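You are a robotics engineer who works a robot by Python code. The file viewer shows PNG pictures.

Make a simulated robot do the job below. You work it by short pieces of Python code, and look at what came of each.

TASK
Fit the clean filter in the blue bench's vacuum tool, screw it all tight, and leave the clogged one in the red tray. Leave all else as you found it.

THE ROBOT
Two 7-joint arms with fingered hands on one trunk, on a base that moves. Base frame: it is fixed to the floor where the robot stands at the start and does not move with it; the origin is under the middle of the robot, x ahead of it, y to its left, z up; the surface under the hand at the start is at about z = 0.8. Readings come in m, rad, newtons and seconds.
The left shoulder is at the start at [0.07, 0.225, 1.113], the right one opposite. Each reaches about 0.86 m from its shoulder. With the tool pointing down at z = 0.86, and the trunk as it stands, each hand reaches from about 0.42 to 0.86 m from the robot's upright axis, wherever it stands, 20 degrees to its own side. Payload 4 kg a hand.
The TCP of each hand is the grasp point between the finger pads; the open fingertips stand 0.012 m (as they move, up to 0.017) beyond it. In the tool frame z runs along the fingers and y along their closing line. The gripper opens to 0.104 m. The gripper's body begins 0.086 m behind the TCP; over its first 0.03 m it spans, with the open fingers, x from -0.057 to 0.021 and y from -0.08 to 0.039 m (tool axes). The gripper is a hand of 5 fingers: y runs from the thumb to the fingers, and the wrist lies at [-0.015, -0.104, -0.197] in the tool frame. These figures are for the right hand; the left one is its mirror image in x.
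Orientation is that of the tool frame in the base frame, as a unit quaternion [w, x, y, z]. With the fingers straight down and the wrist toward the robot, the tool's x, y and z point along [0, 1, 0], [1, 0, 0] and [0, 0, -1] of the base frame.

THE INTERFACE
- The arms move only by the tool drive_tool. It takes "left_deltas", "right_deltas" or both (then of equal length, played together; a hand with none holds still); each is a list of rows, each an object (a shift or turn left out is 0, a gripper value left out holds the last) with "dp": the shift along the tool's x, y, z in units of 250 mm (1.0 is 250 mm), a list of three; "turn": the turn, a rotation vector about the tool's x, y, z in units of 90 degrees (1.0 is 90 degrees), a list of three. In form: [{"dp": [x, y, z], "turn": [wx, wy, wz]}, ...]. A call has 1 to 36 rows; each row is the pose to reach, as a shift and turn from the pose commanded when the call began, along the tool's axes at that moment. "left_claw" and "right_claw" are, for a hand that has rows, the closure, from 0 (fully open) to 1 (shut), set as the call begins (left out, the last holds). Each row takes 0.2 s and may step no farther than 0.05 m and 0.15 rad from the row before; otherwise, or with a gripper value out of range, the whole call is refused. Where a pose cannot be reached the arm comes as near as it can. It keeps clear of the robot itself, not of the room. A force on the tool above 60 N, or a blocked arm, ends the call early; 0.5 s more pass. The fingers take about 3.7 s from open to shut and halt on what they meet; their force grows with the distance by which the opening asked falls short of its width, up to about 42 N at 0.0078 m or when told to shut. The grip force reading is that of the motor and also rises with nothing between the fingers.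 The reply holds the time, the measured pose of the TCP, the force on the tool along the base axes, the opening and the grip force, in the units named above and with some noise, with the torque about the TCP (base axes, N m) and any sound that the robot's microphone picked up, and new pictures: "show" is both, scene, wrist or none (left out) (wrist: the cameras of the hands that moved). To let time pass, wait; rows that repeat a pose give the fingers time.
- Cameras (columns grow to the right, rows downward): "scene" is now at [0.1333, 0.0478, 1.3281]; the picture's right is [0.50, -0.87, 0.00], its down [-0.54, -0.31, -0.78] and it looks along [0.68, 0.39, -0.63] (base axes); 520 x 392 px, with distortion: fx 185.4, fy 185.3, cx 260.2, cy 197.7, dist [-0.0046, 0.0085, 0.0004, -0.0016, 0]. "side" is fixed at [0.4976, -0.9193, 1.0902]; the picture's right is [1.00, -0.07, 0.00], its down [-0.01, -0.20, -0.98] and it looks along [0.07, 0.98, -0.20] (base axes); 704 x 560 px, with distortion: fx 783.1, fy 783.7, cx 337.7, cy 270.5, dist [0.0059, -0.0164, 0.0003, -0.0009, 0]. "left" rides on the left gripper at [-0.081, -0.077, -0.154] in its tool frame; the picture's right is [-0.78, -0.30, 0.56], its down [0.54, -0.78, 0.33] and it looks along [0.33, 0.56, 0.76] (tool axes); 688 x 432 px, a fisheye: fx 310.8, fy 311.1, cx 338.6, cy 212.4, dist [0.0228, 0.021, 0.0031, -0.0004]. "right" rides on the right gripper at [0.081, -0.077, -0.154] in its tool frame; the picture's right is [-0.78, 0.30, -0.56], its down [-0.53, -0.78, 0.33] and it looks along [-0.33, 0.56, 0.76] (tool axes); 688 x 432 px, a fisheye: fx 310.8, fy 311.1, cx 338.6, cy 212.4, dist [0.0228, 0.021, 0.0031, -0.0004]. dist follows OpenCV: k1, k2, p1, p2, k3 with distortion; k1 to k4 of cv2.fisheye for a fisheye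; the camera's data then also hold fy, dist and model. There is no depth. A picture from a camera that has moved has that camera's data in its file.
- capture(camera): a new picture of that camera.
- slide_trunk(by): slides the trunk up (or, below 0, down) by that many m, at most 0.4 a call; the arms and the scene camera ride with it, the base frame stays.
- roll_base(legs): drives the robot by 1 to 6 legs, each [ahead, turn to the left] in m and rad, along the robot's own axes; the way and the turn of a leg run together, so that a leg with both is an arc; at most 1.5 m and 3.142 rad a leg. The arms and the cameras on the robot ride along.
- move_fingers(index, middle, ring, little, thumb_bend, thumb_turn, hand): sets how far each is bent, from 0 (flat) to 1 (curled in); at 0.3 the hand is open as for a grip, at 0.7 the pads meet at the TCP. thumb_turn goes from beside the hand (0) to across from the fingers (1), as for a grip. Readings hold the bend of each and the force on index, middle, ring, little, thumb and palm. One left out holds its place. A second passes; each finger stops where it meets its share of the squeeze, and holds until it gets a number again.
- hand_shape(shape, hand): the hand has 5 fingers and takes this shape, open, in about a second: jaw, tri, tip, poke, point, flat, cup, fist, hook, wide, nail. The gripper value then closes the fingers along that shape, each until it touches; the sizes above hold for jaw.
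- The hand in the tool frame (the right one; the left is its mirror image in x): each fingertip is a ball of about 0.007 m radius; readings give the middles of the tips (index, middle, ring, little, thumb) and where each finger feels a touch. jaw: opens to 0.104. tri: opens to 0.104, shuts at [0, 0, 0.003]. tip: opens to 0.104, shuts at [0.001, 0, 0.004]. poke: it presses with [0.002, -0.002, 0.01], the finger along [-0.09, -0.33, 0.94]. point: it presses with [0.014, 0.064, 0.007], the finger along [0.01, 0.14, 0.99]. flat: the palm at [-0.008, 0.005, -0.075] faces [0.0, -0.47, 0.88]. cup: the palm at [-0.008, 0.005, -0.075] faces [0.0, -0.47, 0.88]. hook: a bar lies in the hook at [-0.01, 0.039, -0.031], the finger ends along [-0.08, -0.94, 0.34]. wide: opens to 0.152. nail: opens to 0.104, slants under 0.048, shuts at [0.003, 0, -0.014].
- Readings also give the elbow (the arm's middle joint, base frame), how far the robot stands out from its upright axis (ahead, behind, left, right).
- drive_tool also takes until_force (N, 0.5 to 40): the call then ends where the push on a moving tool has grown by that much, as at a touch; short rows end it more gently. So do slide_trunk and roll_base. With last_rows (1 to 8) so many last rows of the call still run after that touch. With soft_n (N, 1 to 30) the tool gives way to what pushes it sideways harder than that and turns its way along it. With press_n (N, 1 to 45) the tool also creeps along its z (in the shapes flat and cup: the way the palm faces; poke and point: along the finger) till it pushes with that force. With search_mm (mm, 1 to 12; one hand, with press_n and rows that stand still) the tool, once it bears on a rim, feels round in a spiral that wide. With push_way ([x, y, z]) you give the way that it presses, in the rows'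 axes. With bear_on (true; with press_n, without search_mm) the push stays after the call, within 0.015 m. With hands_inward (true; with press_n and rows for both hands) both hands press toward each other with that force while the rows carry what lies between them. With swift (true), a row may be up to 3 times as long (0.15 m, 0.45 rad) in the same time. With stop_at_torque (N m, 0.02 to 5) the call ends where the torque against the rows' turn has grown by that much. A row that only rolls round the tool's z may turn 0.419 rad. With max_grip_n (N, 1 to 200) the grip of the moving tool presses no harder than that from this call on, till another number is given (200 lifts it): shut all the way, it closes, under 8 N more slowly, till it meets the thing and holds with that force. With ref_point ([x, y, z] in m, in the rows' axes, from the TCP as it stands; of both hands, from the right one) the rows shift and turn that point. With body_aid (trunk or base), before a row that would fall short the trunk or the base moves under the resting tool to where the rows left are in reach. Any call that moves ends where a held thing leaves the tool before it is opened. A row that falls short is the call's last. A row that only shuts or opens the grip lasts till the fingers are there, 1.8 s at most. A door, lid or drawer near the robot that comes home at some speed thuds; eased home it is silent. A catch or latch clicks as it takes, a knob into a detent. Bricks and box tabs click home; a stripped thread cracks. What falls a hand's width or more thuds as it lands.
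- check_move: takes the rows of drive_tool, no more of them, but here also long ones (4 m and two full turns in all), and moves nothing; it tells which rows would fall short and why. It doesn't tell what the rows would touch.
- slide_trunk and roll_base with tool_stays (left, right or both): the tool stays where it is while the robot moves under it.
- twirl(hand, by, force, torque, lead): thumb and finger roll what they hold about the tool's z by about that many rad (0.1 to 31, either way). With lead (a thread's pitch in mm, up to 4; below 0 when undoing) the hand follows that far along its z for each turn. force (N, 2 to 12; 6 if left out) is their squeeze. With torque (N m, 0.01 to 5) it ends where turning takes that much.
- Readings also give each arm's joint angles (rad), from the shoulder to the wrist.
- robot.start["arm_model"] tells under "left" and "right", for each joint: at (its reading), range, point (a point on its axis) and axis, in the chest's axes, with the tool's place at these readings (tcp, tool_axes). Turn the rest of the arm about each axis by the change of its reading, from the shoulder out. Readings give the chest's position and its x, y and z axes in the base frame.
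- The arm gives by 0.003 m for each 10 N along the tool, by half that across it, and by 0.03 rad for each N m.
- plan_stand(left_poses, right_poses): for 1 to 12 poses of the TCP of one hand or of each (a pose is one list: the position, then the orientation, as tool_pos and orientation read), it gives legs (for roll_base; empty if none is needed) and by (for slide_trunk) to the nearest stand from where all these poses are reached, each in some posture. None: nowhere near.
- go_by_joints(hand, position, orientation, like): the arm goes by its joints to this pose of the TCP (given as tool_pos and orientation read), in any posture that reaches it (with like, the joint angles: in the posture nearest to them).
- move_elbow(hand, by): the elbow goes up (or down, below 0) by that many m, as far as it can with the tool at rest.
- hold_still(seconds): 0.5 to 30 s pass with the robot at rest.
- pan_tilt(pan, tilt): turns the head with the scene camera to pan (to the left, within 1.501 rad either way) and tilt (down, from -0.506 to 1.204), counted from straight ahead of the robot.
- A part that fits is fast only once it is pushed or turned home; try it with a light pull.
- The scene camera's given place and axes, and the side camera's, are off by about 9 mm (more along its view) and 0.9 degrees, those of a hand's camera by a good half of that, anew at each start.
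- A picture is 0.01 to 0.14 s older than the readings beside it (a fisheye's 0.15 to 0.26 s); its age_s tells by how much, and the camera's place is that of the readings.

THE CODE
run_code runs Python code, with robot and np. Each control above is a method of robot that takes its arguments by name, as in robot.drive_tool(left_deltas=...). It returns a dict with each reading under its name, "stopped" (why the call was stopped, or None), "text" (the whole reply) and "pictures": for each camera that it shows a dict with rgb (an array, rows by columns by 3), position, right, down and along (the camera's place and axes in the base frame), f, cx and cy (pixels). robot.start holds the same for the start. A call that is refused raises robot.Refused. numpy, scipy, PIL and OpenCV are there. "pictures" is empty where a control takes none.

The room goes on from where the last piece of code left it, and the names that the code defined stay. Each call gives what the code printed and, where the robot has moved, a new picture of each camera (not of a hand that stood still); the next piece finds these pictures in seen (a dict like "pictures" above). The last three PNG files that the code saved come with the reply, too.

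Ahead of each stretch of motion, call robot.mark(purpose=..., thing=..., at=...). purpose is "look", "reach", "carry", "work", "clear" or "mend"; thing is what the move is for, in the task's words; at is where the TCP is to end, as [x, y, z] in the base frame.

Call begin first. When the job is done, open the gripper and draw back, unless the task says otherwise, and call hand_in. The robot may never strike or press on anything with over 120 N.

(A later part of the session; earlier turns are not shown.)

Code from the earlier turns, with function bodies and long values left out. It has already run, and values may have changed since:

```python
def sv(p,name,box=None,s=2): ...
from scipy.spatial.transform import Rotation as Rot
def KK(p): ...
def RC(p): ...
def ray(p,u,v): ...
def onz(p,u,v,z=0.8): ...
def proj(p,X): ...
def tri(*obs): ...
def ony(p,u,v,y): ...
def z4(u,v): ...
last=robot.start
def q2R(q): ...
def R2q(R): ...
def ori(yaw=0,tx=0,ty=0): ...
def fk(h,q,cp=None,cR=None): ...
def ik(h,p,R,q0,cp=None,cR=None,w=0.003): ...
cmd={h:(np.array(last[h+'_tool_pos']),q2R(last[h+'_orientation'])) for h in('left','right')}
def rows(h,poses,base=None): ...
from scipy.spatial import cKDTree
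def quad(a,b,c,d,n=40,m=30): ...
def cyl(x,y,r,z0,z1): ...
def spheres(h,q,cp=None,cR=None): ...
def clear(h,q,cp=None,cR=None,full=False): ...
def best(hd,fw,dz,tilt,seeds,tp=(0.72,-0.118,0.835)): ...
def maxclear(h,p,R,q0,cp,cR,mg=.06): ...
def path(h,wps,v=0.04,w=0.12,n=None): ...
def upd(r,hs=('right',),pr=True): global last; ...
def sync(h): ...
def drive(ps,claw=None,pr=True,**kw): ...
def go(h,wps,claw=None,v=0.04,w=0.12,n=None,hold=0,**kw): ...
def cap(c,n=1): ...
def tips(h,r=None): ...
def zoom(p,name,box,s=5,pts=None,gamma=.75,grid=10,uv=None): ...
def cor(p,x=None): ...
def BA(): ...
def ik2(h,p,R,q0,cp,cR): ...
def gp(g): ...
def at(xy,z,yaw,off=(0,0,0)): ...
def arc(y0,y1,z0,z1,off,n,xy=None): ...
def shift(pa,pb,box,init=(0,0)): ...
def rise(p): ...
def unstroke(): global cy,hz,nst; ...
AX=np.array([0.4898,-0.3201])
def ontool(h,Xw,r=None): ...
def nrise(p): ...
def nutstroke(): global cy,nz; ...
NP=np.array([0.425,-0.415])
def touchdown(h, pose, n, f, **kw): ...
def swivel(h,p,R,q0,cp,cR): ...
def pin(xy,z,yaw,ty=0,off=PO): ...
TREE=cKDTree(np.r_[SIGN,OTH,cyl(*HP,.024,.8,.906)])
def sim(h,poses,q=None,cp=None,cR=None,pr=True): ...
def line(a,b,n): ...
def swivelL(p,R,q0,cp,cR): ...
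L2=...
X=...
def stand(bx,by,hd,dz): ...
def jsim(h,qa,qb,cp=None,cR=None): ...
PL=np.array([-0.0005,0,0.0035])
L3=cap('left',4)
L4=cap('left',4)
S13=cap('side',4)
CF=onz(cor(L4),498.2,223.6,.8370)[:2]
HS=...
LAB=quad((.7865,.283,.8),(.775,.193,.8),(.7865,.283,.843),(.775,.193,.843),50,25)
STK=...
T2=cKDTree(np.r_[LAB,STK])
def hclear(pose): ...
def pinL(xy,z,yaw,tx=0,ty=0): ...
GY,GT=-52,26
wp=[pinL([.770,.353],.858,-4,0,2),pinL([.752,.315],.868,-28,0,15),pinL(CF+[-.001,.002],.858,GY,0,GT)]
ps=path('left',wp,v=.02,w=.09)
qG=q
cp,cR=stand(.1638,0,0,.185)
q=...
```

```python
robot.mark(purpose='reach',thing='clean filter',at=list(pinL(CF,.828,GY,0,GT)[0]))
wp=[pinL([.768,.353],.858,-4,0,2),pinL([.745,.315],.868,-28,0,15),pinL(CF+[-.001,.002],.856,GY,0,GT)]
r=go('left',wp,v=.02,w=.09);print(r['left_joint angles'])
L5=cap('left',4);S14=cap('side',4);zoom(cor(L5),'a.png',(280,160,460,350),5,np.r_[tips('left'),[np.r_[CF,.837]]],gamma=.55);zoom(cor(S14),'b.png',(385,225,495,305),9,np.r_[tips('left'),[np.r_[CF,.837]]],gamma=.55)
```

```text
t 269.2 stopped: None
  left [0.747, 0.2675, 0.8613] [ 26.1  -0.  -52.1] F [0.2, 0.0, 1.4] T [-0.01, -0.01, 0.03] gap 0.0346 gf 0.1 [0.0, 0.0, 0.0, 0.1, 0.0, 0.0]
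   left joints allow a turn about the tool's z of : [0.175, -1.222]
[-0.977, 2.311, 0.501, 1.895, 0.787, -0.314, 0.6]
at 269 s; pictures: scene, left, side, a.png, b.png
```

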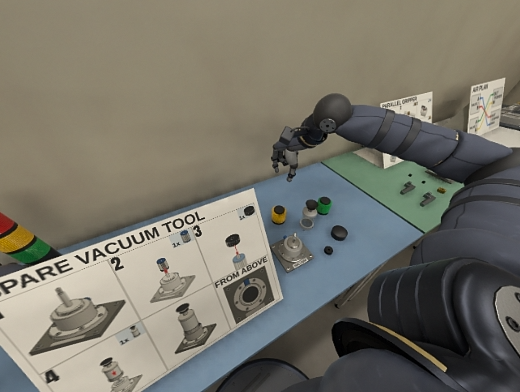

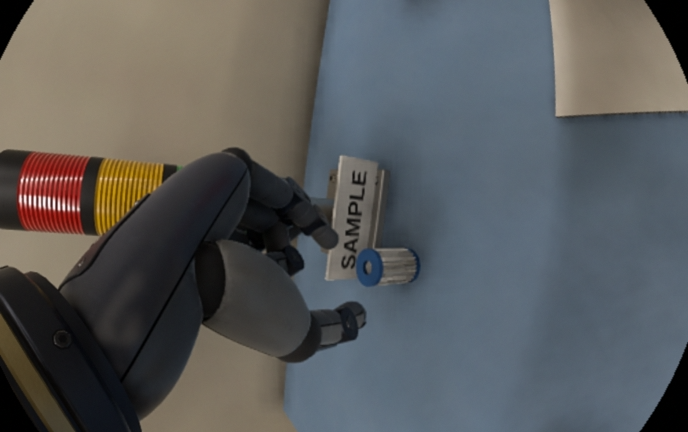

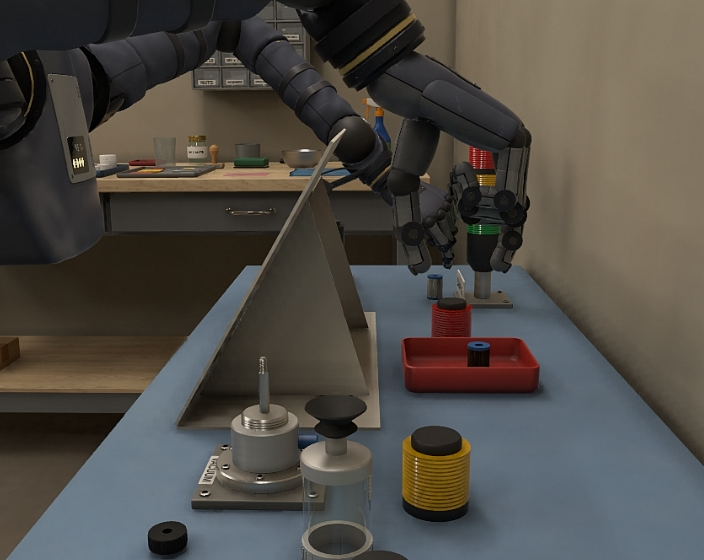

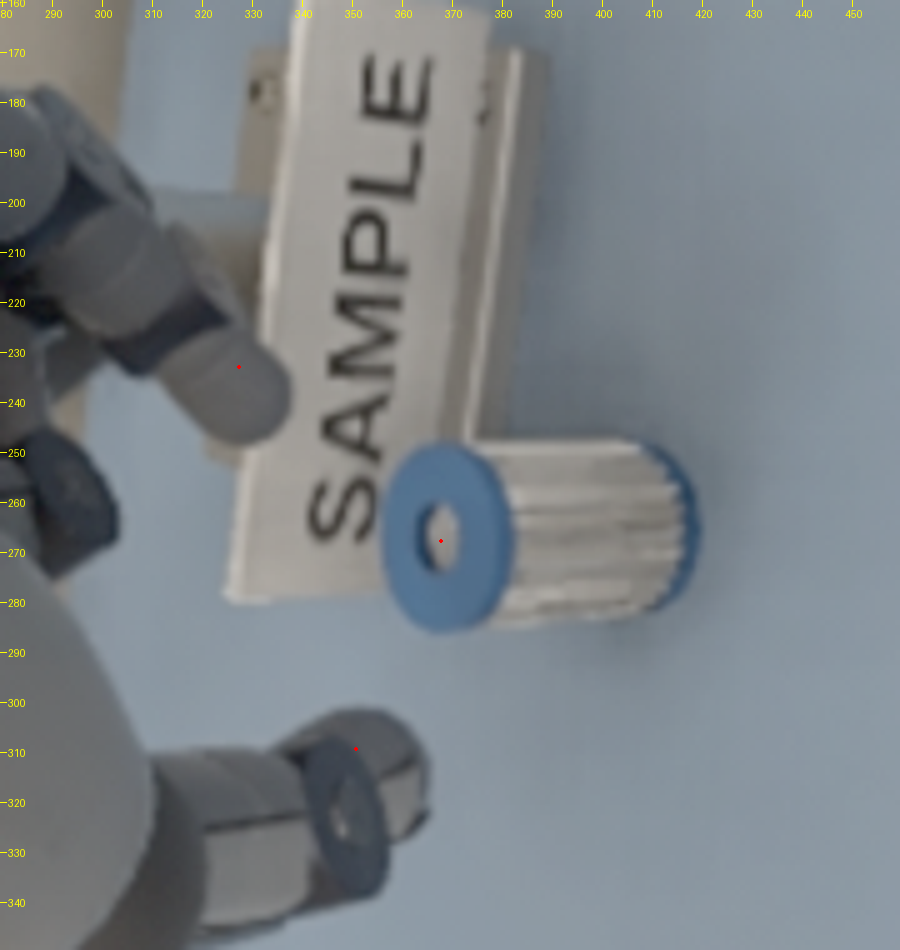

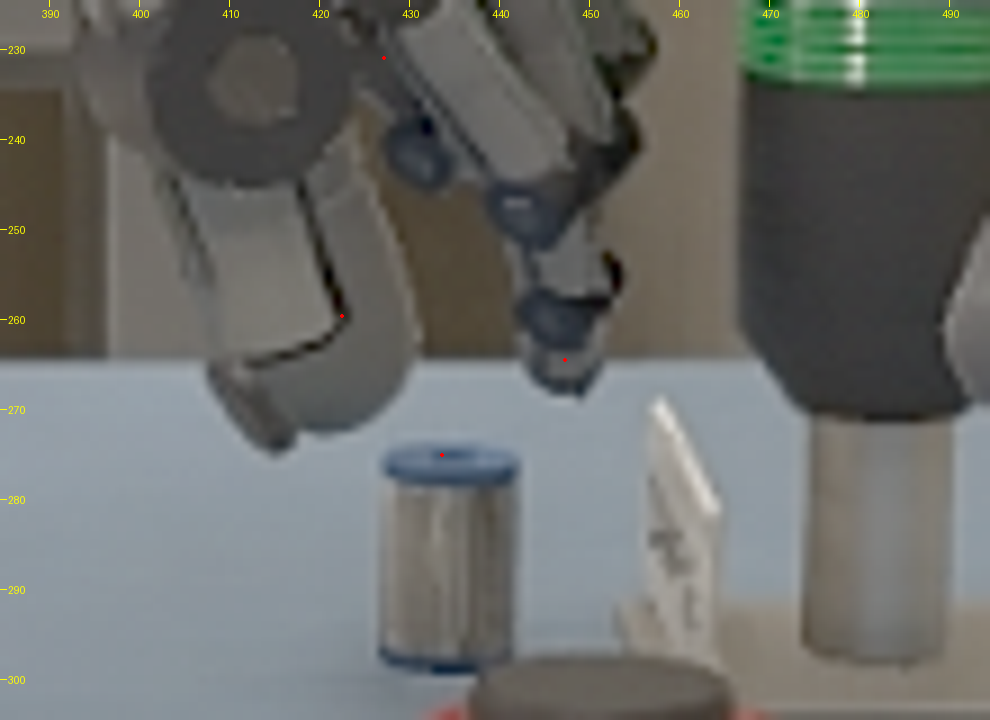

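```python
CF=tri((cor(L4),498.2,223.6),(cor(L5),367.2,266.8),(cor(S14),434.6,275.1))[0];print(CF);CF=CF[:2]
sync('left')
r=go('left',[pinL(CF,.8265,GY,0,GT)],n=6)
print(ontool('left',np.r_[CF,.8265]),r['left_fingertips'],r['left_joint angles'])
L6=cap('left',4);S15=cap('side',4);zoom(cor(L6),'a.png',(280,190,420,350),5,np.r_[tips('left'),[np.r_[CF,.837]]],gamma=.55);zoom(cor(S15),'b.png',(385,235,495,315),9,np.r_[tips('left'),[np.r_[CF,.837]]],gamma=.55)
```

```text
[0.7475 0.2677 0.8368]
t 270.7 stopped: None
  left [0.7459, 0.2682, 0.8289] [ 26.1  -0.  -52.1] F [-0.3, -0.2, 0.3] T [0.0, -0.03, 0.0] gap 0.0346 gf 0.1 [0.1, 0.0, 0.0, 0.1, 0.0, 0.0]
   left joints allow a turn about the tool's z of : [0.175, -0.873]
[-0.0002  0.0014  0.0026] [[-0.0009, 0.0256, 0.004], [0.0088, -0.0039, -0.0474], [0.0257, -0.0071, -0.0563], [0.0362, -0.0076, -0.0619], [0.0001, -0.0255, 0.0037]] [-1.114, 2.272, 0.59, 1.871, 0.67, -0.346, 0.644]
at 271 s; pictures: scene, left, side, a.png, b.png
```

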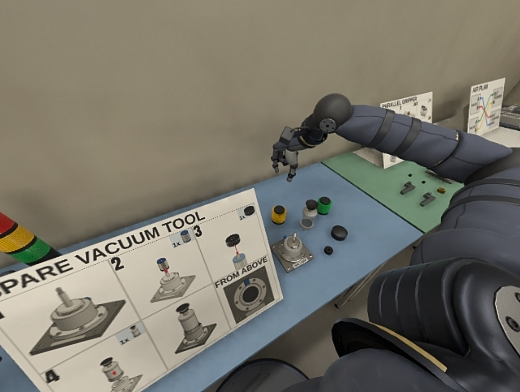

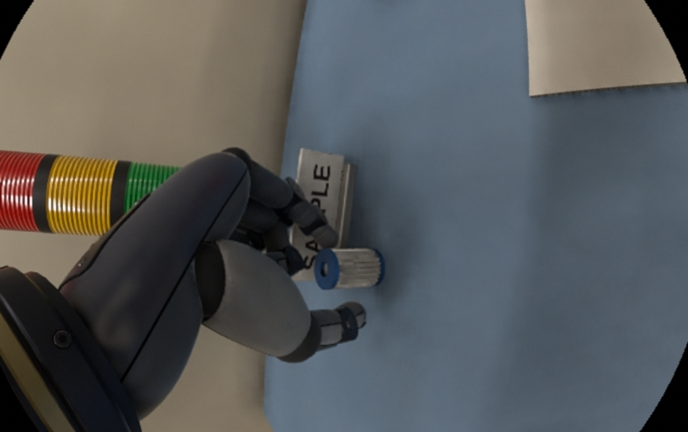

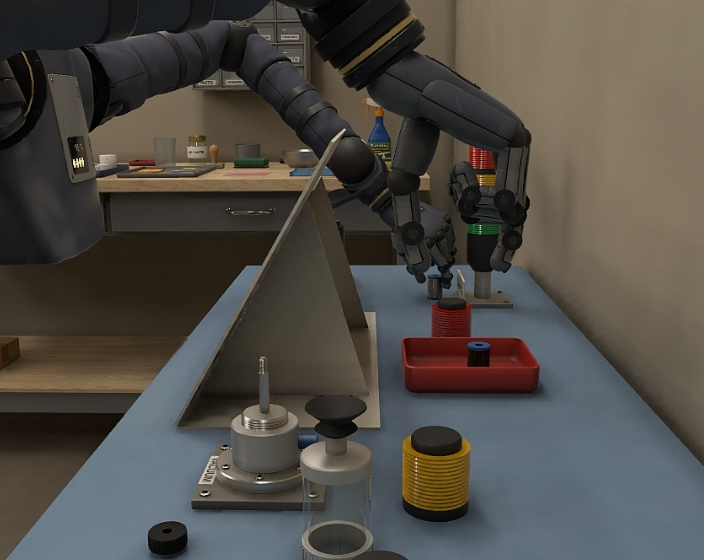

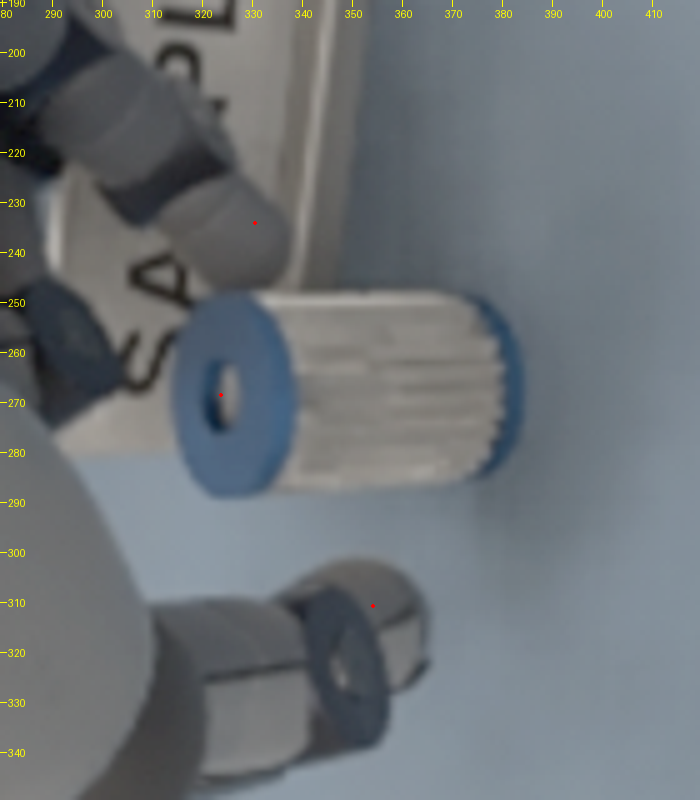

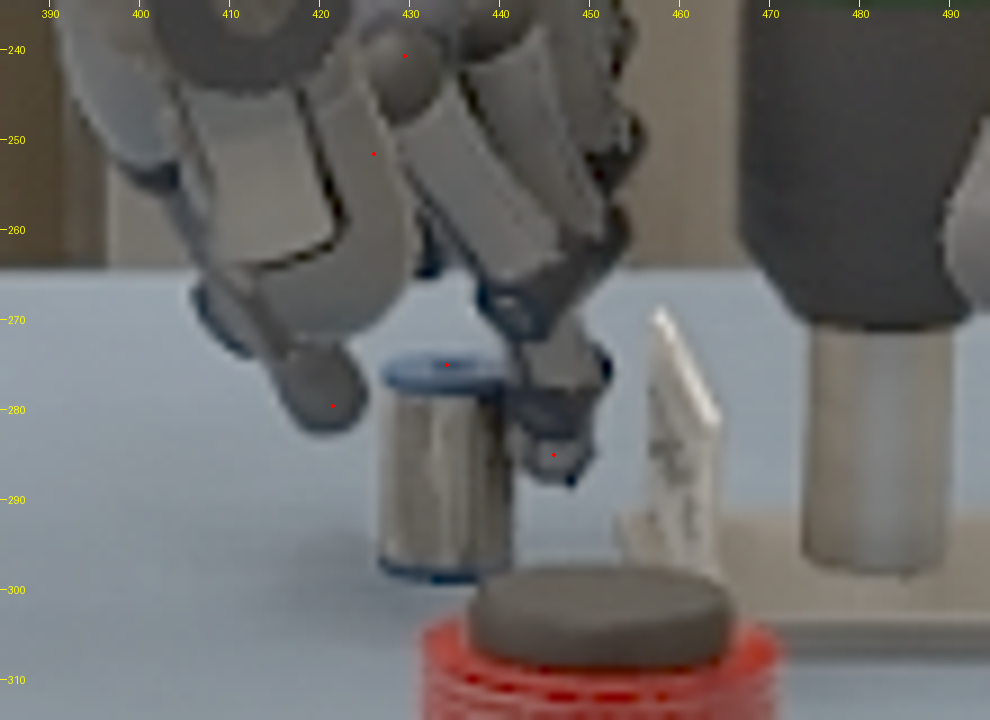

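```python
p,R=cmd['left'];g=(p+R.apply([0,.0015,0]),R)
r=drive({'left':[g]*6},claw=1,max_grip_n=8);print(r['left_fingertips'])
L7=cap('left',3)
if min(r['left_finger forces'][0],r['left_finger forces'][4])>4:
    robot.mark(purpose='carry',thing='clean filter',at=list(pinL(AX,.882,-45,0,GT)[0]))
    wp=[pinL(CF,.85,GY,0,GT),pinL([.735,.29],.90,-45,0,GT),pinL([.71,.37],.985,-25,0,GT)]
    ps=path('left',wp,v=.025);sim('left',ps);print([round(hclear(p_)[0],3) for p_ in ps])
    r=drive({'left':ps});print(r['left_joint angles'],r['left_fingertips'])
L8=cap('left',3);zoom(cor(L7),'a.png',(280,190,420,350),5,gamma=.55);zoom(cor(L8),'b.png',(280,190,420,350),5,gamma=.55)
qG=np.array(last['left_joint angles']);cp=np.array(last['chest position'])+[0,0,.18];cR=np.eye(3)
for P2 in(pinL([.64,.28],1.17,-25,0,GT),pinL([.62,.25],1.17,-25,0,GT),pinL([.64,.33],1.17,-25,0,GT),pinL([.62,.28],1.17,-15,0,GT),pinL([.60,.28],1.17,-25,0,10)):
    for j1 in(.4,1.1):
        q,e=ik2('left',*P2,np.array([j1,1.0,-j1,2.1,.8,-1.2,1.0]),cp,cR);print(P2[0],round(e,4),q.round(2),jsim('left',qG,q,cp,cR))
```

```text
t 272.4 stopped: None
  left [0.7452, 0.2674, 0.8297] [ 26.3   0.  -52.1] F [-0.3, 0.1, 0.1] T [-0.01, 0.01, -0.02] gap 0.0205 gf 7.6 [6.8, 0.0, 0.0, 0.1, 7.0, 0.0]
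   left_mean force : [0.37, 0.09, -0.09]
   left_touch : [[-0.0008, 0.0122, 0.004], None, None, None, [0.0, -0.0121, 0.0034]]
   right_mean force : [0.02, -0.31, -0.36]
   left joints allow a turn about the tool's z of : [0.175, -0.873]
[[-0.0012, 0.0158, 0.004], [0.0089, -0.0036, -0.0541], [0.0254, -0.0076, -0.0625], [0.0356, -0.0069, -0.067], [0.0, -0.0168, 0.0023]]
left clear [0.019 0.019 0.022 0.019 0.019 0.022 0.027 0.034 0.042 0.05  0.057 0.06 ] err 0.0 [-0.46  2.13  0.35  2.02  1.22 -0.72  0.47] [0.33 0.5  1.27]
[np.float64(0.008), np.float64(0.011), np.float64(0.018), np.float64(0.025), np.float64(0.032), np.float64(0.041), np.float64(0.049), np.float64(0.058), np.float64(0.069), np.float64(0.082), np.float64(0.09), np.float64(0.095)]
t 275.3 stopped: None
  left [0.707, 0.3703, 0.9873] [ 25.8  -0.1 -25.2] F [0.2, 0.4, -0.1] T [-0.02, 0.03, -0.03] gap 0.0205 gf 7.4 [6.8, 0.1, 0.0, 0.1, 6.9, 0.0]
   left_touch : [[-0.0012, 0.0107, 0.0032], None, None, None, [0.0004, -0.0111, 0.0025]]
   left joints allow a turn about the tool's z of : [0.175, -2.443]
[-0.389, 2.264, 0.192, 2.021, 1.244, -0.574, 0.539] [[-0.0012, 0.0158, 0.004], [0.0093, -0.0025, -0.0586], [0.0249, -0.0048, -0.0651], [0.0369, -0.0054, -0.0703], [0.0, -0.0168, 0.0023]]
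[0.6395 0.279  1.1734] 0.0 [ 0.97  1.03 -0.64  2.34  0.89 -1.72  0.34] dev 0.112 sink 0.035 tilt 27 clear 0.118 mid [0.63 0.44 1.14]
[0.6395 0.279  1.1734] 0.0 [ 1.33  1.18 -1.07  2.34  0.98 -1.54  0.48] dev 0.122 sink 0.036 tilt 26 clear 0.118 mid [0.62 0.44 1.14]
[0.6195 0.249  1.1734] 0.0 [ 1.05  0.97 -0.73  2.41  0.88 -1.81  0.45] dev 0.115 sink 0.045 tilt 26 clear 0.092 mid [0.62 0.42 1.13]
[0.6195 0.249  1.1734] 0.0 [ 1.38  1.1  -1.11  2.41  0.97 -1.64  0.59] dev 0.120 sink 0.044 tilt 26 clear 0.092 mid [0.61 0.43 1.13]
[0.6395 0.329  1.1734] 0.0 [ 0.8   1.18 -0.46  2.3   0.96 -1.59  0.22] dev 0.104 sink 0.016 tilt 27 clear 0.150 mid [0.63 0.45 1.16]
[0.6395 0.329  1.1734] 0.0 [ 1.27  1.34 -1.02  2.3   1.04 -1.4   0.34] dev 0.126 sink 0.020 tilt 27 clear 0.150 mid [0.62 0.46 1.16]
[0.6197 0.279  1.1734] 0.0001 [ 1.05  1.01 -0.73  2.39  0.84 -1.88  0.55] dev 0.123 sink 0.043 tilt 26 clear 0.114 mid [0.61 0.44 1.13]
[0.6197 0.279  1.1734] 0.0 [ 1.4   1.13 -1.14  2.39  0.94 -1.71  0.69] dev 0.130 sink 0.045 tilt 26 clear 0.114 mid [0.61 0.44 1.13]
[0.6    0.2799 1.1735] 0.0 [ 0.77  1.17 -0.36  2.35  1.21 -1.59  0.4 ] dev 0.087 sink 0.014 tilt 26 clear 0.105 mid [0.62 0.41 1.16]
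[0.6    0.2799 1.1735] 0.0 [ 1.26  1.37 -0.95  2.35  1.29 -1.35  0.48] dev 0.108 sink 0.014 tilt 26 clear 0.105 mid [0.62 0.43 1.16]
at 275 s; pictures: scene, left, side, a.png, b.png
```

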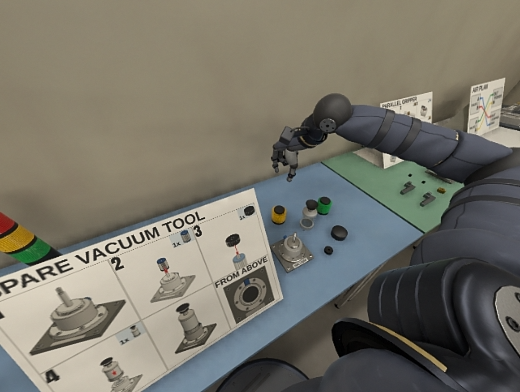

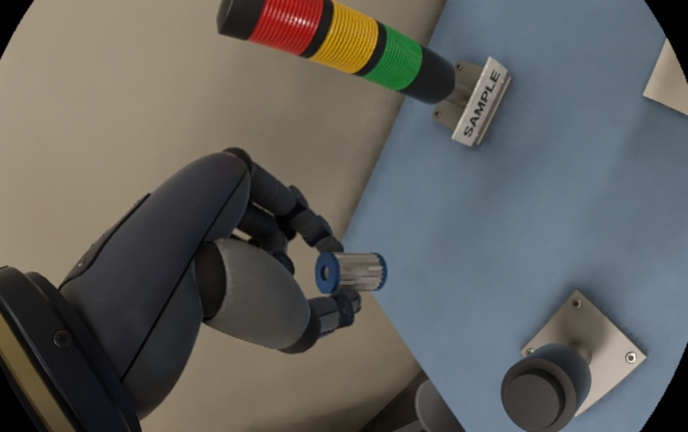

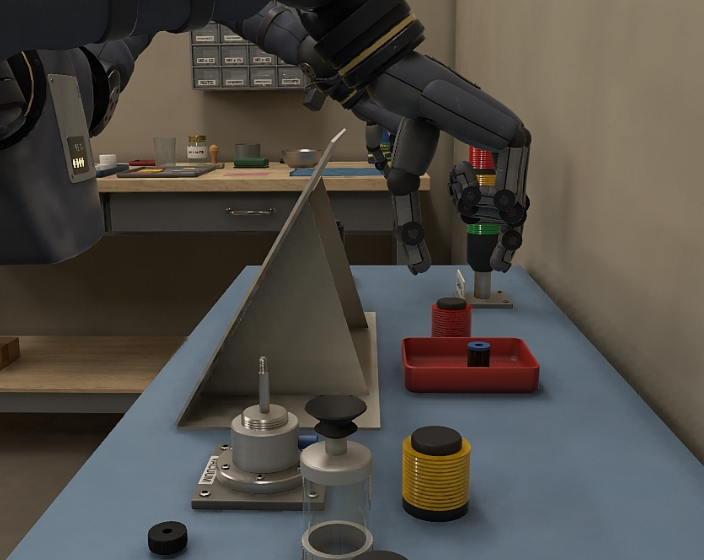

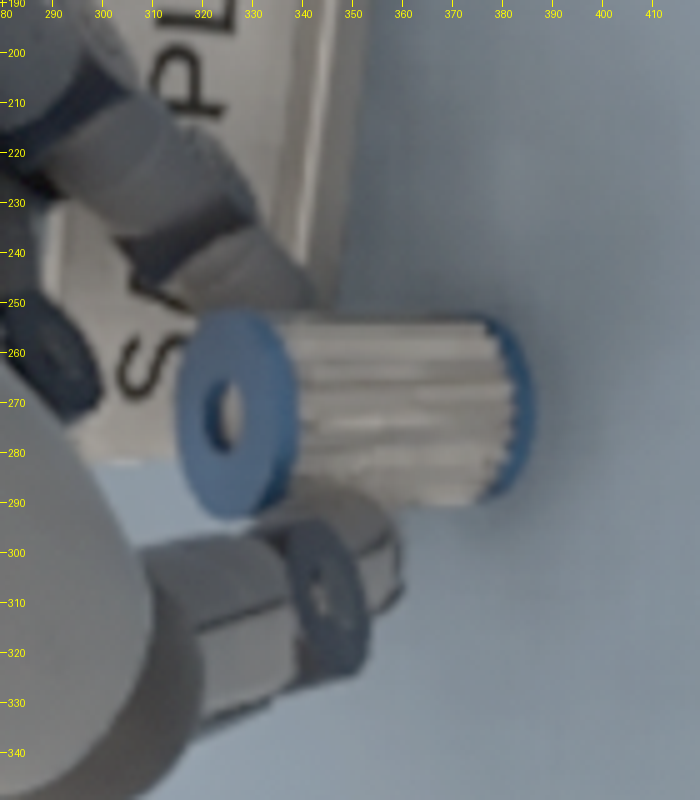

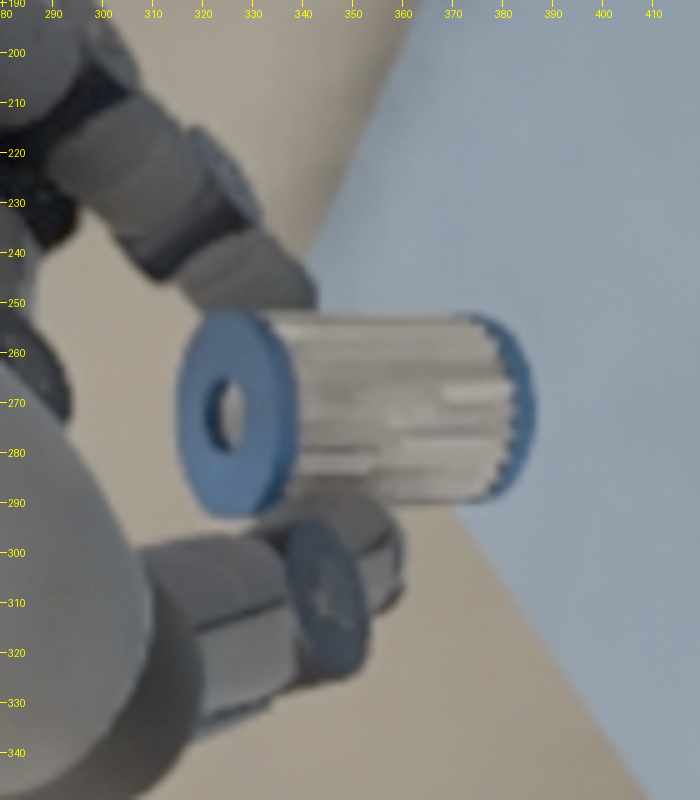

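```python
r=upd(robot.slide_trunk(by=0.18),('left',))
P2=pinL([.642,.29],1.17,-25,0,GT)
r=upd(robot.go_by_joints(hand='left',position=P2[0].tolist(),orientation=R2q(P2[1]),like=[1.2,1.15,-0.9,2.33,.95,-1.57,.42]),('left',));print(r['left_joint angles'],r['left_elbow'])
if not r['stopped'] and r['left_joint angles'][1]<1.5:
    r=upd(robot.roll_base(legs=[[-0.038,-0.524]]),('left','right'));print(r['robot x, y, heading'],r['chest position'],r['left_joint angles'],r['right_joint angles'])
sync('left');sync('right')
```

```text
t 278.0 stopped: None
  left [0.7067, 0.3718, 1.1657] [ 25.8  -0.1 -25.2] F [-0.5, 0.5, 0.1] T [0.0, 0.0, 0.0] gap 0.0205 gf 8.0 [6.8, 0.1, 0.0, 0.0, 6.9, 0.1]
   left_touch : [[-0.0008, 0.0117, 0.0035], None, None, None, [0.0009, -0.0117, 0.0027]]
t 281.6 stopped: None
  left [0.6418, 0.2874, 1.1733] [ 26.1   0.  -24.8] F [0.1, -0.2, 0.0] T [0.0, 0.01, 0.01] gap 0.0205 gf 8.2 [6.9, 0.1, 0.1, 0.1, 6.9, 0.1]
   left_touch : [[-0.0004, 0.0111, 0.0043], None, None, None, [0.0004, -0.0116, 0.0032]]
[1.208, 1.175, -0.935, 2.321, 0.962, -1.56, 0.421] [0.3659, 0.5214, 1.2571]
t 283.6 stopped: None
  left [0.6881, 0.0187, 1.1722] [ 25.9  -0.  -55.5] F [0.1, -0.1, 0.3] T [0.01, 0.0, 0.0] gap 0.0205 gf 8.8 [6.8, 0.0, 0.1, 0.0, 7.0, 0.0]
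  right [0.3362, -0.5597, 1.1719] [ -0.1  -0.1 -30.2] F [0.2, 0.2, -0.8] T [0.0, -0.01, -0.02] gap 0.0383 gf 0.0 [0.0, 0.0, 0.1, 0.0, 0.0, 0.0]
   left_touch : [[-0.0016, 0.0109, 0.0038], None, None, None, [0.0008, -0.0122, 0.0023]]
[0.1291, 0.0107, -0.527] [0.1288, 0.0099, 1.3002] [1.203, 1.18, -0.932, 2.321, 0.967, -1.55, 0.412] [1.878, 1.539, -1.648, 2.121, -1.808, 1.223, -2.52]
at 284 s; pictures: scene, right, left, side
```

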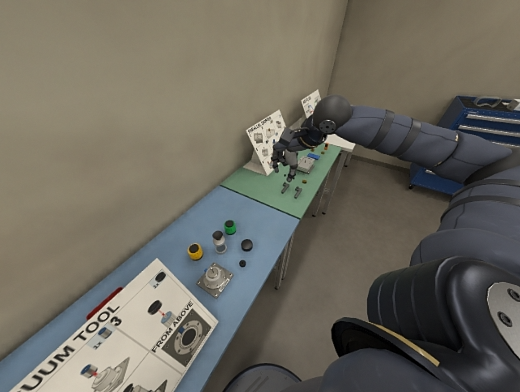

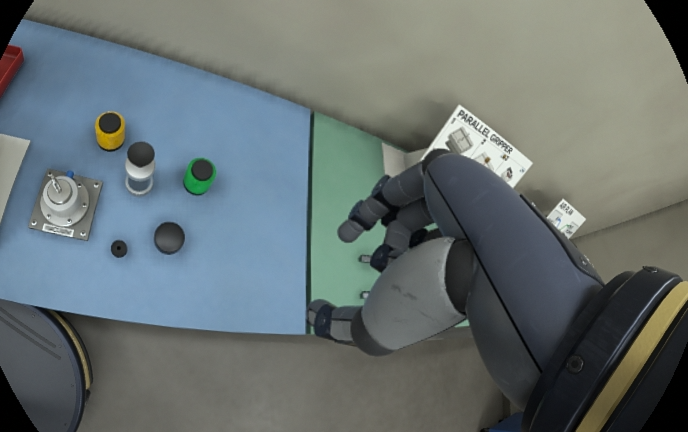

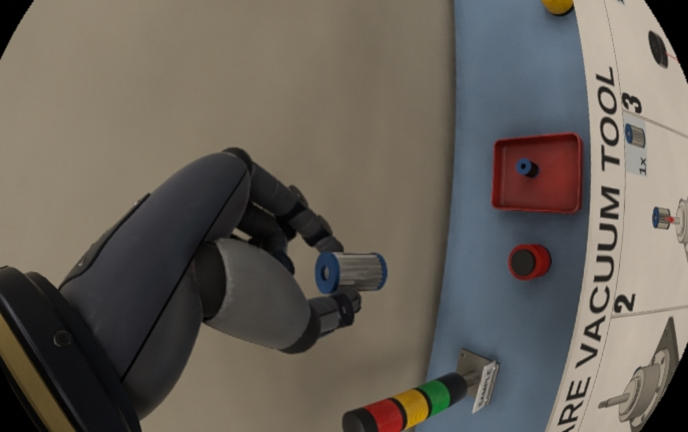

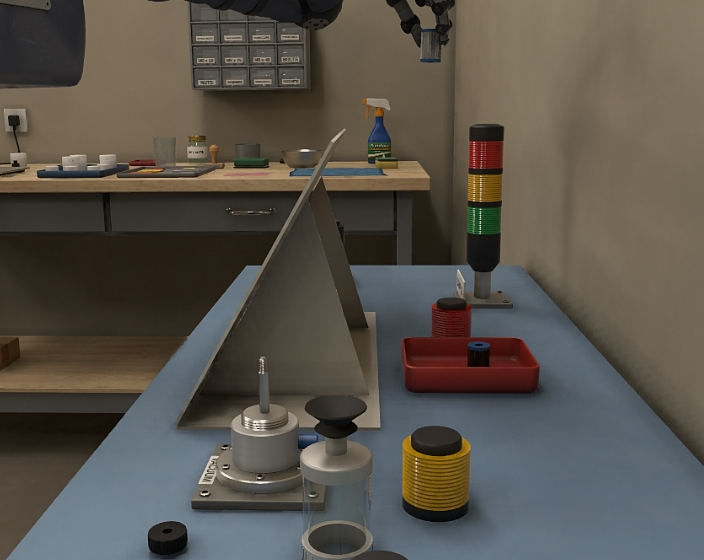

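```python
LY=-45
wl=[pinL([.56,-.20],1.15,-50,0,GT),pinL([.492,-.315],1.07,LY,0,GT),pinL(AX,.99,LY,0,GT),pinL(AX,.943,LY,0,GT)]
wr=[pin([.37,-.57],.95,0)]
pl=path('left',wl,n=23);pr_=path('right',wr,n=23)
c1=sim('left',pl)[0];c2=sim('right',pr_)[0];print([round(float((TREE.query(p+R.apply(HS[:,:3]))[0]-HS[:,3]).min()),3) for p,R in pl])
t=robot.check_move(right_deltas=rows('right',pr_),left_deltas=rows('left',pl))['text'];print(t)
if min(c1,c2)>.035 and t.startswith('every'):
    r=drive({'left':pl,'right':pr_});print(r['left_joint angles'],r['left_elbow'],r['right_joint angles'])
    L9=cap('left',4);S16=cap('side',4);R16=cap('right',4)
    zoom(cor(L9),'a.png',(300,200,500,350),5,[X['stud']],gamma=.55);zoom(cor(S16),'b.png',(215,270,315,420),7,np.r_[tips('left'),[X['stud']]],gamma=.6)
    u,v=proj(cor(R16),X['stud'])[0].astype(int);zoom(cor(R16),'c.png',(max(0,u-50),max(0,v-70),u+70,v+50),7,[X['stud']])
```

```text
left clear [0.17  0.167 0.162 0.158 0.154 0.15  0.146 0.142 0.139 0.135 0.132 0.128
 0.124 0.122 0.122 0.122 0.117 0.108 0.099 0.093 0.087 0.084 0.083] err 0.0 [ 1.37 -0.19 -1.91  1.47  0.7  -1.62  1.4 ] [ 0.53 -0.06  1.23]
right clear [0.374 0.368 0.358 0.349 0.34  0.331 0.322 0.313 0.304 0.295 0.286 0.277
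 0.269 0.26  0.252 0.244 0.235 0.227 0.218 0.21  0.202 0.197 0.194] err 0.0137 [ 1.96  1.26 -2.55  1.82 -1.78  0.32 -2.98] [ 0.01 -0.54  1.33]
[0.128, 0.123, 0.116, 0.11, 0.103, 0.098, 0.093, 0.088, 0.084, 0.081, 0.078, 0.073, 0.07, 0.071, 0.079, 0.088, 0.091, 0.087, 0.083, 0.079, 0.064, 0.047, 0.04]
right hand would fall short: row 18, 19, 20, 21, 22, 23 (row 18: joint 3, 7 at its end (1 is at the shoulder); short by 0.005 m and 0.017 rad; another posture of the arm reaches the last pose; with body_aid the robot looks for a place from which the rows are in reach)
left fingertips at the last pose, as now bent (base frame): [[0.5, -0.332, 0.943], [0.474, -0.333, 1.004], [0.481, -0.322, 1.016], [0.486, -0.316, 1.026], [0.477, -0.309, 0.945]]
right fingertips at the last pose, as now bent (base frame): [[0.398, -0.571, 0.949], [0.366, -0.58, 1.002], [0.363, -0.596, 1.01], [0.362, -0.607, 1.016], [0.342, -0.571, 0.951]]
at 284 s; pictures: scene, side
```

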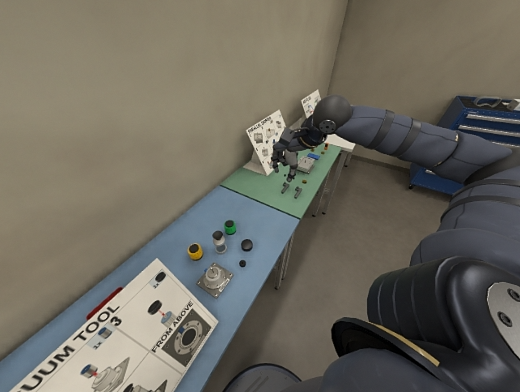

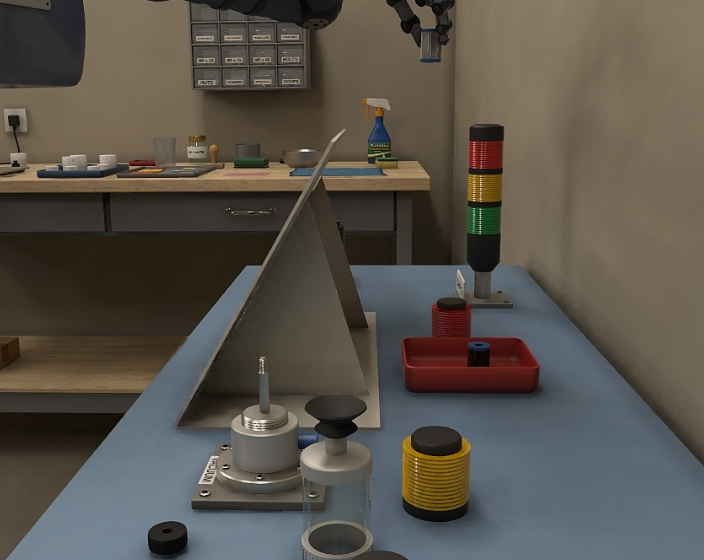

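```python
wr=[pin([.40,-.575],.96,-22)];pr_=path('right',wr,n=23)
c2,e,q=sim('right',pr_)
c,e2,q=sim('right',line(wr[0],pin(NP,.87,-15),6)+line(pin(NP,.87,-15),pin(NP,.808,-15),3),q)
c,e2,q=sim('right',line(pin(NP,.808,-15),pin(AX,.93,10),6)+line(pin(AX,.93,10),pin(AX,.905,28),4),q)
c,e2,q=sim('right',line(pin(AX,.905,28),pin(AX,.905,-38),8),q)
t=robot.check_move(right_deltas=rows('right',pr_),left_deltas=rows('left',pl))['text'];print(t)
if min(c1,c2)>.035 and t.startswith('every'):
    r=drive({'left':pl,'right':pr_});print(r['left_joint angles'],r['left_elbow'],r['right_joint angles'])
    L9=cap('left',4);S16=cap('side',4);R16=cap('right',4)
    zoom(cor(L9),'a.png',(300,200,500,350),5,[X['stud']],gamma=.55);zoom(cor(S16),'b.png',(215,270,315,420),7,np.r_[tips('left'),[X['stud']]],gamma=.6)
    u,v=proj(cor(R16),X['stud'])[0].astype(int);zoom(cor(R16),'c.png',(max(0,u-50),max(0,v-70),max(u+70,100),v+50),7,[X['stud']])
```

```text
right clear [0.374 0.368 0.358 0.349 0.339 0.33  0.321 0.312 0.302 0.293 0.284 0.276
 0.267 0.258 0.249 0.241 0.233 0.225 0.217 0.209 0.201 0.196 0.194] err 0.0 [ 1.49  1.29 -1.92  1.83 -2.16  0.62 -2.41] [ 0.01 -0.54  1.28]
right clear [0.167 0.142 0.119 0.096 0.078 0.066 0.057 0.052 0.051] err 0.0002 [ 0.65  0.95 -1.37  1.83 -2.84  0.75 -2.09] [ 0.06 -0.51  1.14]
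right clear [0.041 0.04  0.048 0.052 0.063 0.076 0.073 0.067 0.061 0.054] err 0.0001 [ 1.33  0.8  -1.9   1.86 -2.06  0.52 -2.89] [ 0.17 -0.53  1.24]
right clear [0.054 0.054 0.054 0.054 0.054 0.054 0.048 0.034] err 0.0 [ 1.15  0.62 -1.74  2.   -2.72  1.42 -1.42] [ 0.21 -0.5   1.18]
every row is in reach
left fingertips at the last pose, as now bent (base frame): [[0.5, -0.332, 0.943], [0.474, -0.333, 1.004], [0.481, -0.322, 1.016], [0.486, -0.316, 1.026], [0.477, -0.309, 0.945]]
right fingertips at the last pose, as now bent (base frame): [[0.426, -0.586, 0.959], [0.393, -0.583, 1.012], [0.384, -0.596, 1.02], [0.379, -0.606, 1.026], [0.374, -0.565, 0.961]]
t 288.7 stopped: None
  left [0.4876, -0.3213, 0.9479] [ 26.2  -0.2 -45.1] F [-0.1, 0.4, -1.3] T [-0.03, 0.01, 0.0] gap 0.0183 gf 7.5 [7.2, 0.1, 0.1, 0.0, 7.2, 0.1]
  right [0.4002, -0.5764, 0.9632] [ -0.2  -0.1 -21.9] F [-0.4, -0.1, -0.5] T [-0.02, 0.01, -0.06] gap 0.0383 gf 0.0 [0.1, 0.0, 0.0, 0.0, 0.0, 0.1]
   left_touch : [[-0.0007, 0.0116, 0.004], None, None, None, [0.0004, -0.0125, 0.0031]]
   left joints allow a turn about the tool's z of : [2.269, -0.524]
   right joints allow a turn about the tool's z of : [5.934, -0.175]
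[1.108, -0.133, -1.642, 1.477, 0.374, -1.768, 1.162] [0.5196, -0.0309, 1.1538] [1.496, 1.285, -1.925, 1.833, -2.169, 0.616, -2.405]
at 289 s; pictures: scene, right, left, side, a.png, b.png, c.png
```

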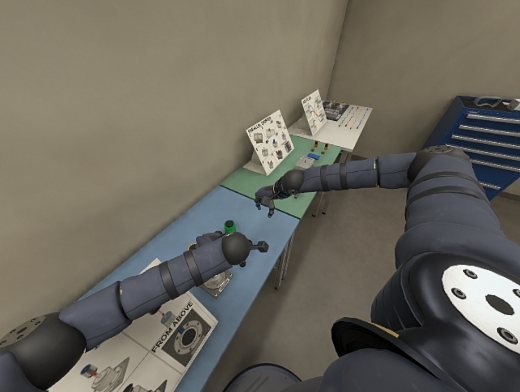

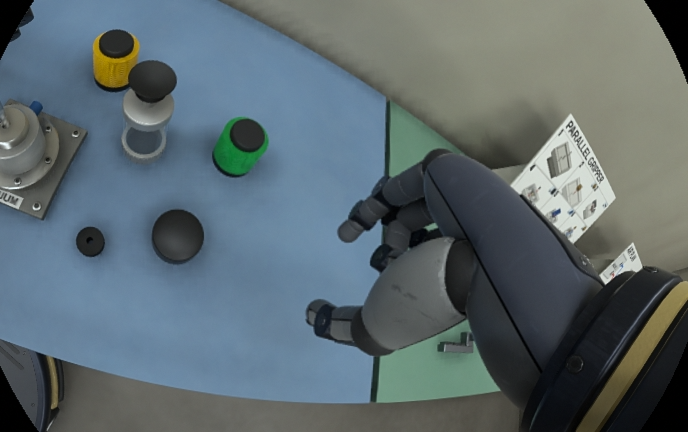

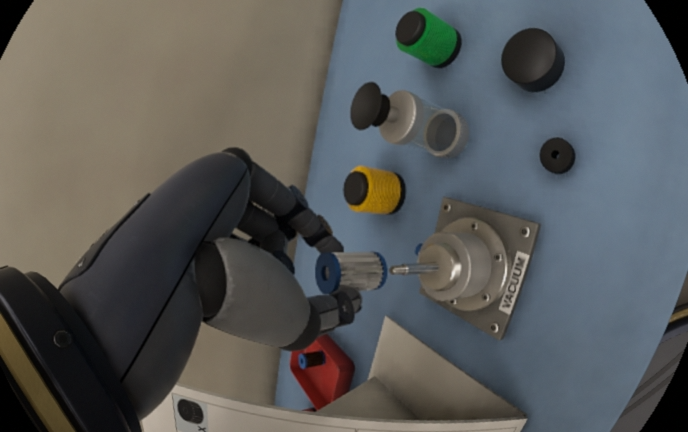

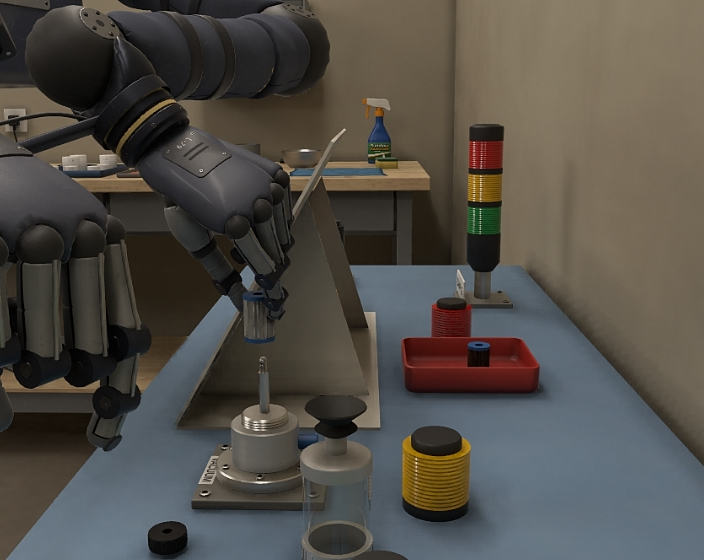

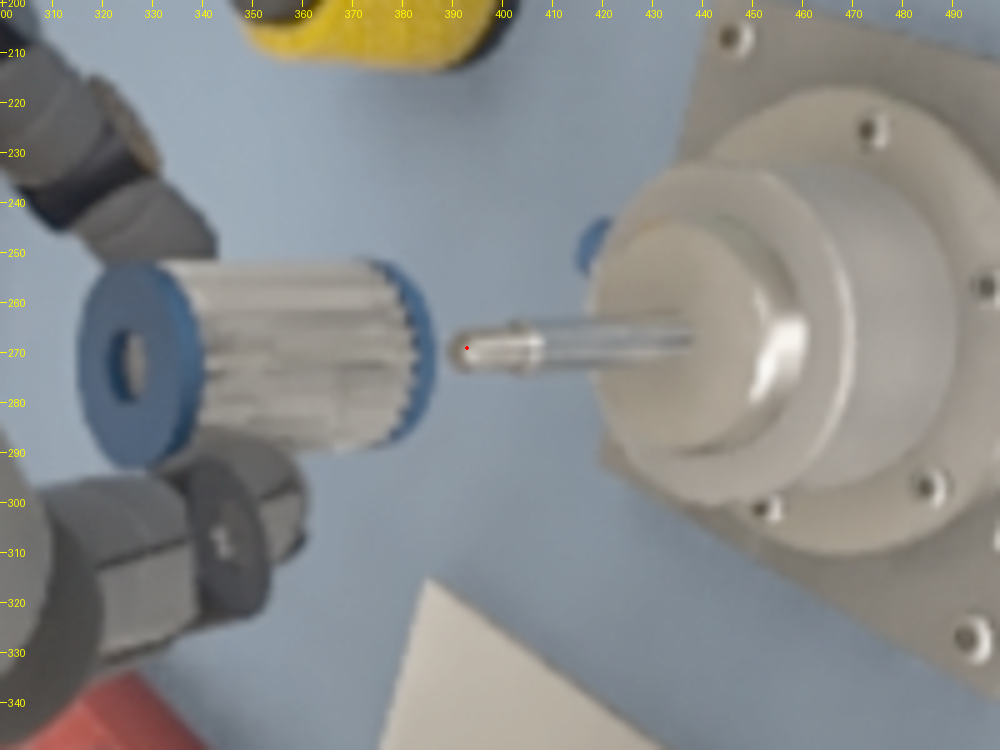

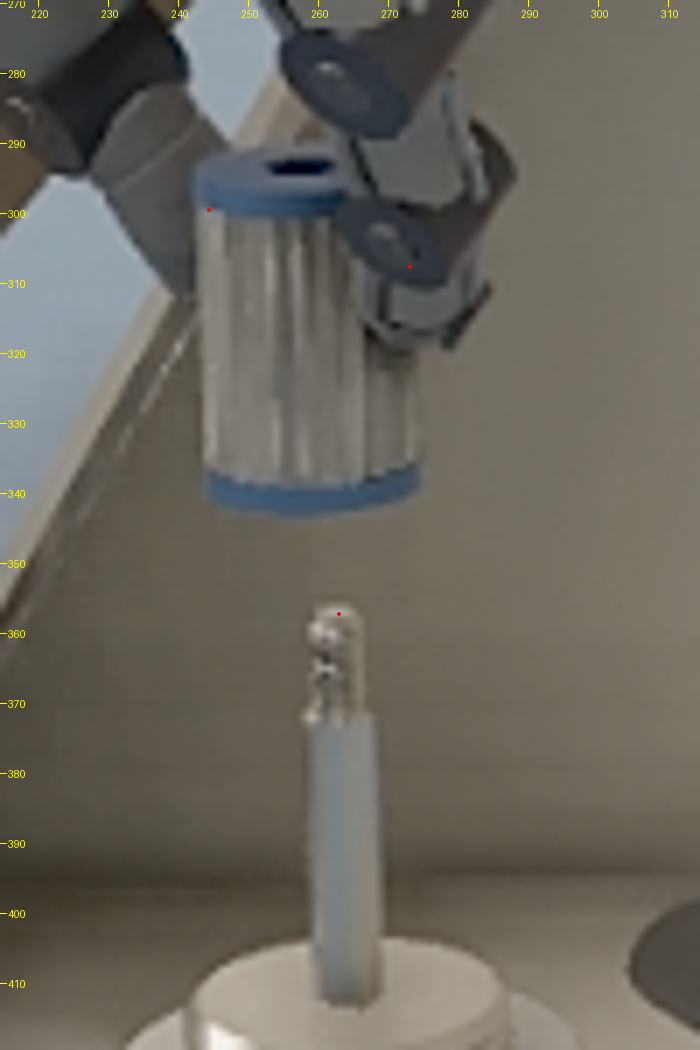

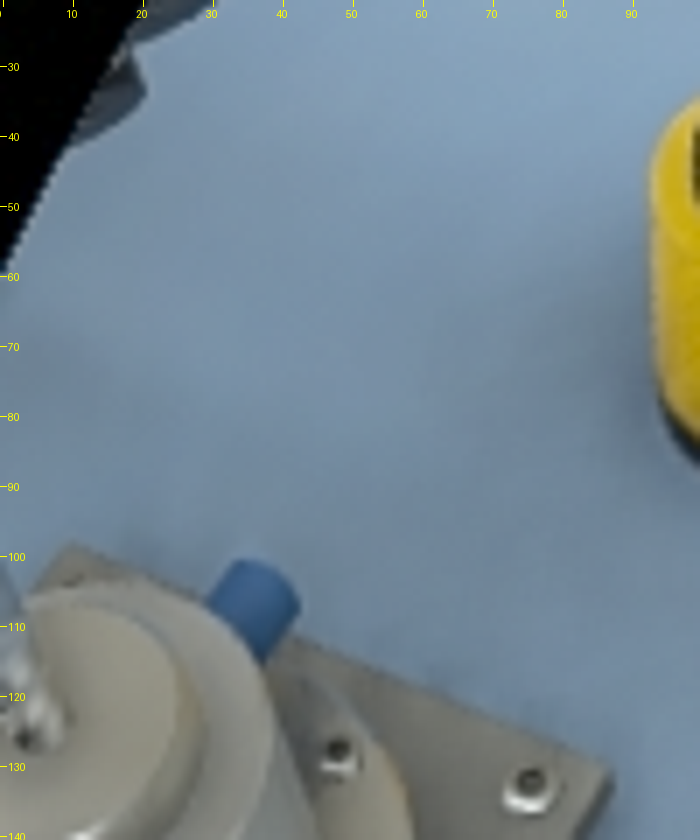

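```python
Ls,Ss=cor(L9),cor(S16)
ft=tri((Ss,257.3,293.2),(Ls,324.8,272.3));fb=tri((Ss,259.2,339.3),(Ls,373.8,270.3));st=tri((Ss,262.4,356.8),(Ls,391.6,269.8));sb=tri((Ss,264,411.5),(Ls,434.5,267))
print(ft,fb,st,sb,sep='\n');FB=ontool('left',fb[0]);print(FB,ontool('left',ft[0]))
r=upd(robot.move_elbow(hand='left',by=0.06),('left',));print(r['left_joint angles'],r['left_elbow'])
L10=cap('left',4);S17=cap('side',4)
ds=shift(S16,S17,(240,325,278,347));dl=shift(L9,L10,(395,235,480,305));print(ds,dl,shift(L9,L10,(312,255,385,285)))
fb=tri((cor(S17),259.2+ds[0],339.3+ds[1]),(cor(L10),373.8,270.3));st=tri((cor(S17),262.4,356.8),(cor(L10),391.6+dl[0]*1.15,269.8+dl[1]*1.15));print(fb,st,st[0]-fb[0])
zoom(cor(L10),'a.png',(350,235,450,305),9,uv=[(373.8,270.3),(391.6+dl[0]*1.15,269.8+dl[1]*1.15)],gamma=.6)
```

```text
(array([ 0.4878, -0.3208,  0.9537]), [0.0009, 0.0009])
(array([ 0.4886, -0.3208,  0.9171]), [0.0014, 0.0014])
(array([ 0.4902, -0.32  ,  0.9016]), [0.0005, 0.0005])
(array([ 0.4905, -0.3201,  0.8563]), [0.0009, 0.0009])
[-0.0126  0.0003  0.0282] [ 0.003  -0.0002 -0.005 ]
t 289.7 stopped: None
  left [0.4871, -0.3216, 0.948] [ 26.1  -0.3 -45.2] F [-0.6, 0.1, -0.6] T [0.01, -0.02, 0.03] gap 0.0183 gf 8.2 [7.2, 0.0, 0.0, 0.0, 7.1, 0.0]
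   left_touch : [[-0.0011, 0.0121, 0.0041], None, None, None, [0.0002, -0.0114, 0.0032]]
[1.312, -0.169, -1.852, 1.478, 0.63, -1.662, 1.358] [0.5319, -0.0514, 1.2114]
[-0.5604  0.052 ] [-1.062   0.2257] [-0.0146  0.034 ]
(array([ 0.4882, -0.3212,  0.9172]), [0.0015, 0.0015]) (array([ 0.4904, -0.3201,  0.9019]), [0.0008, 0.0008]) [ 0.0022  0.001  -0.0153]
at 290 s; pictures: scene, side, a.png
```

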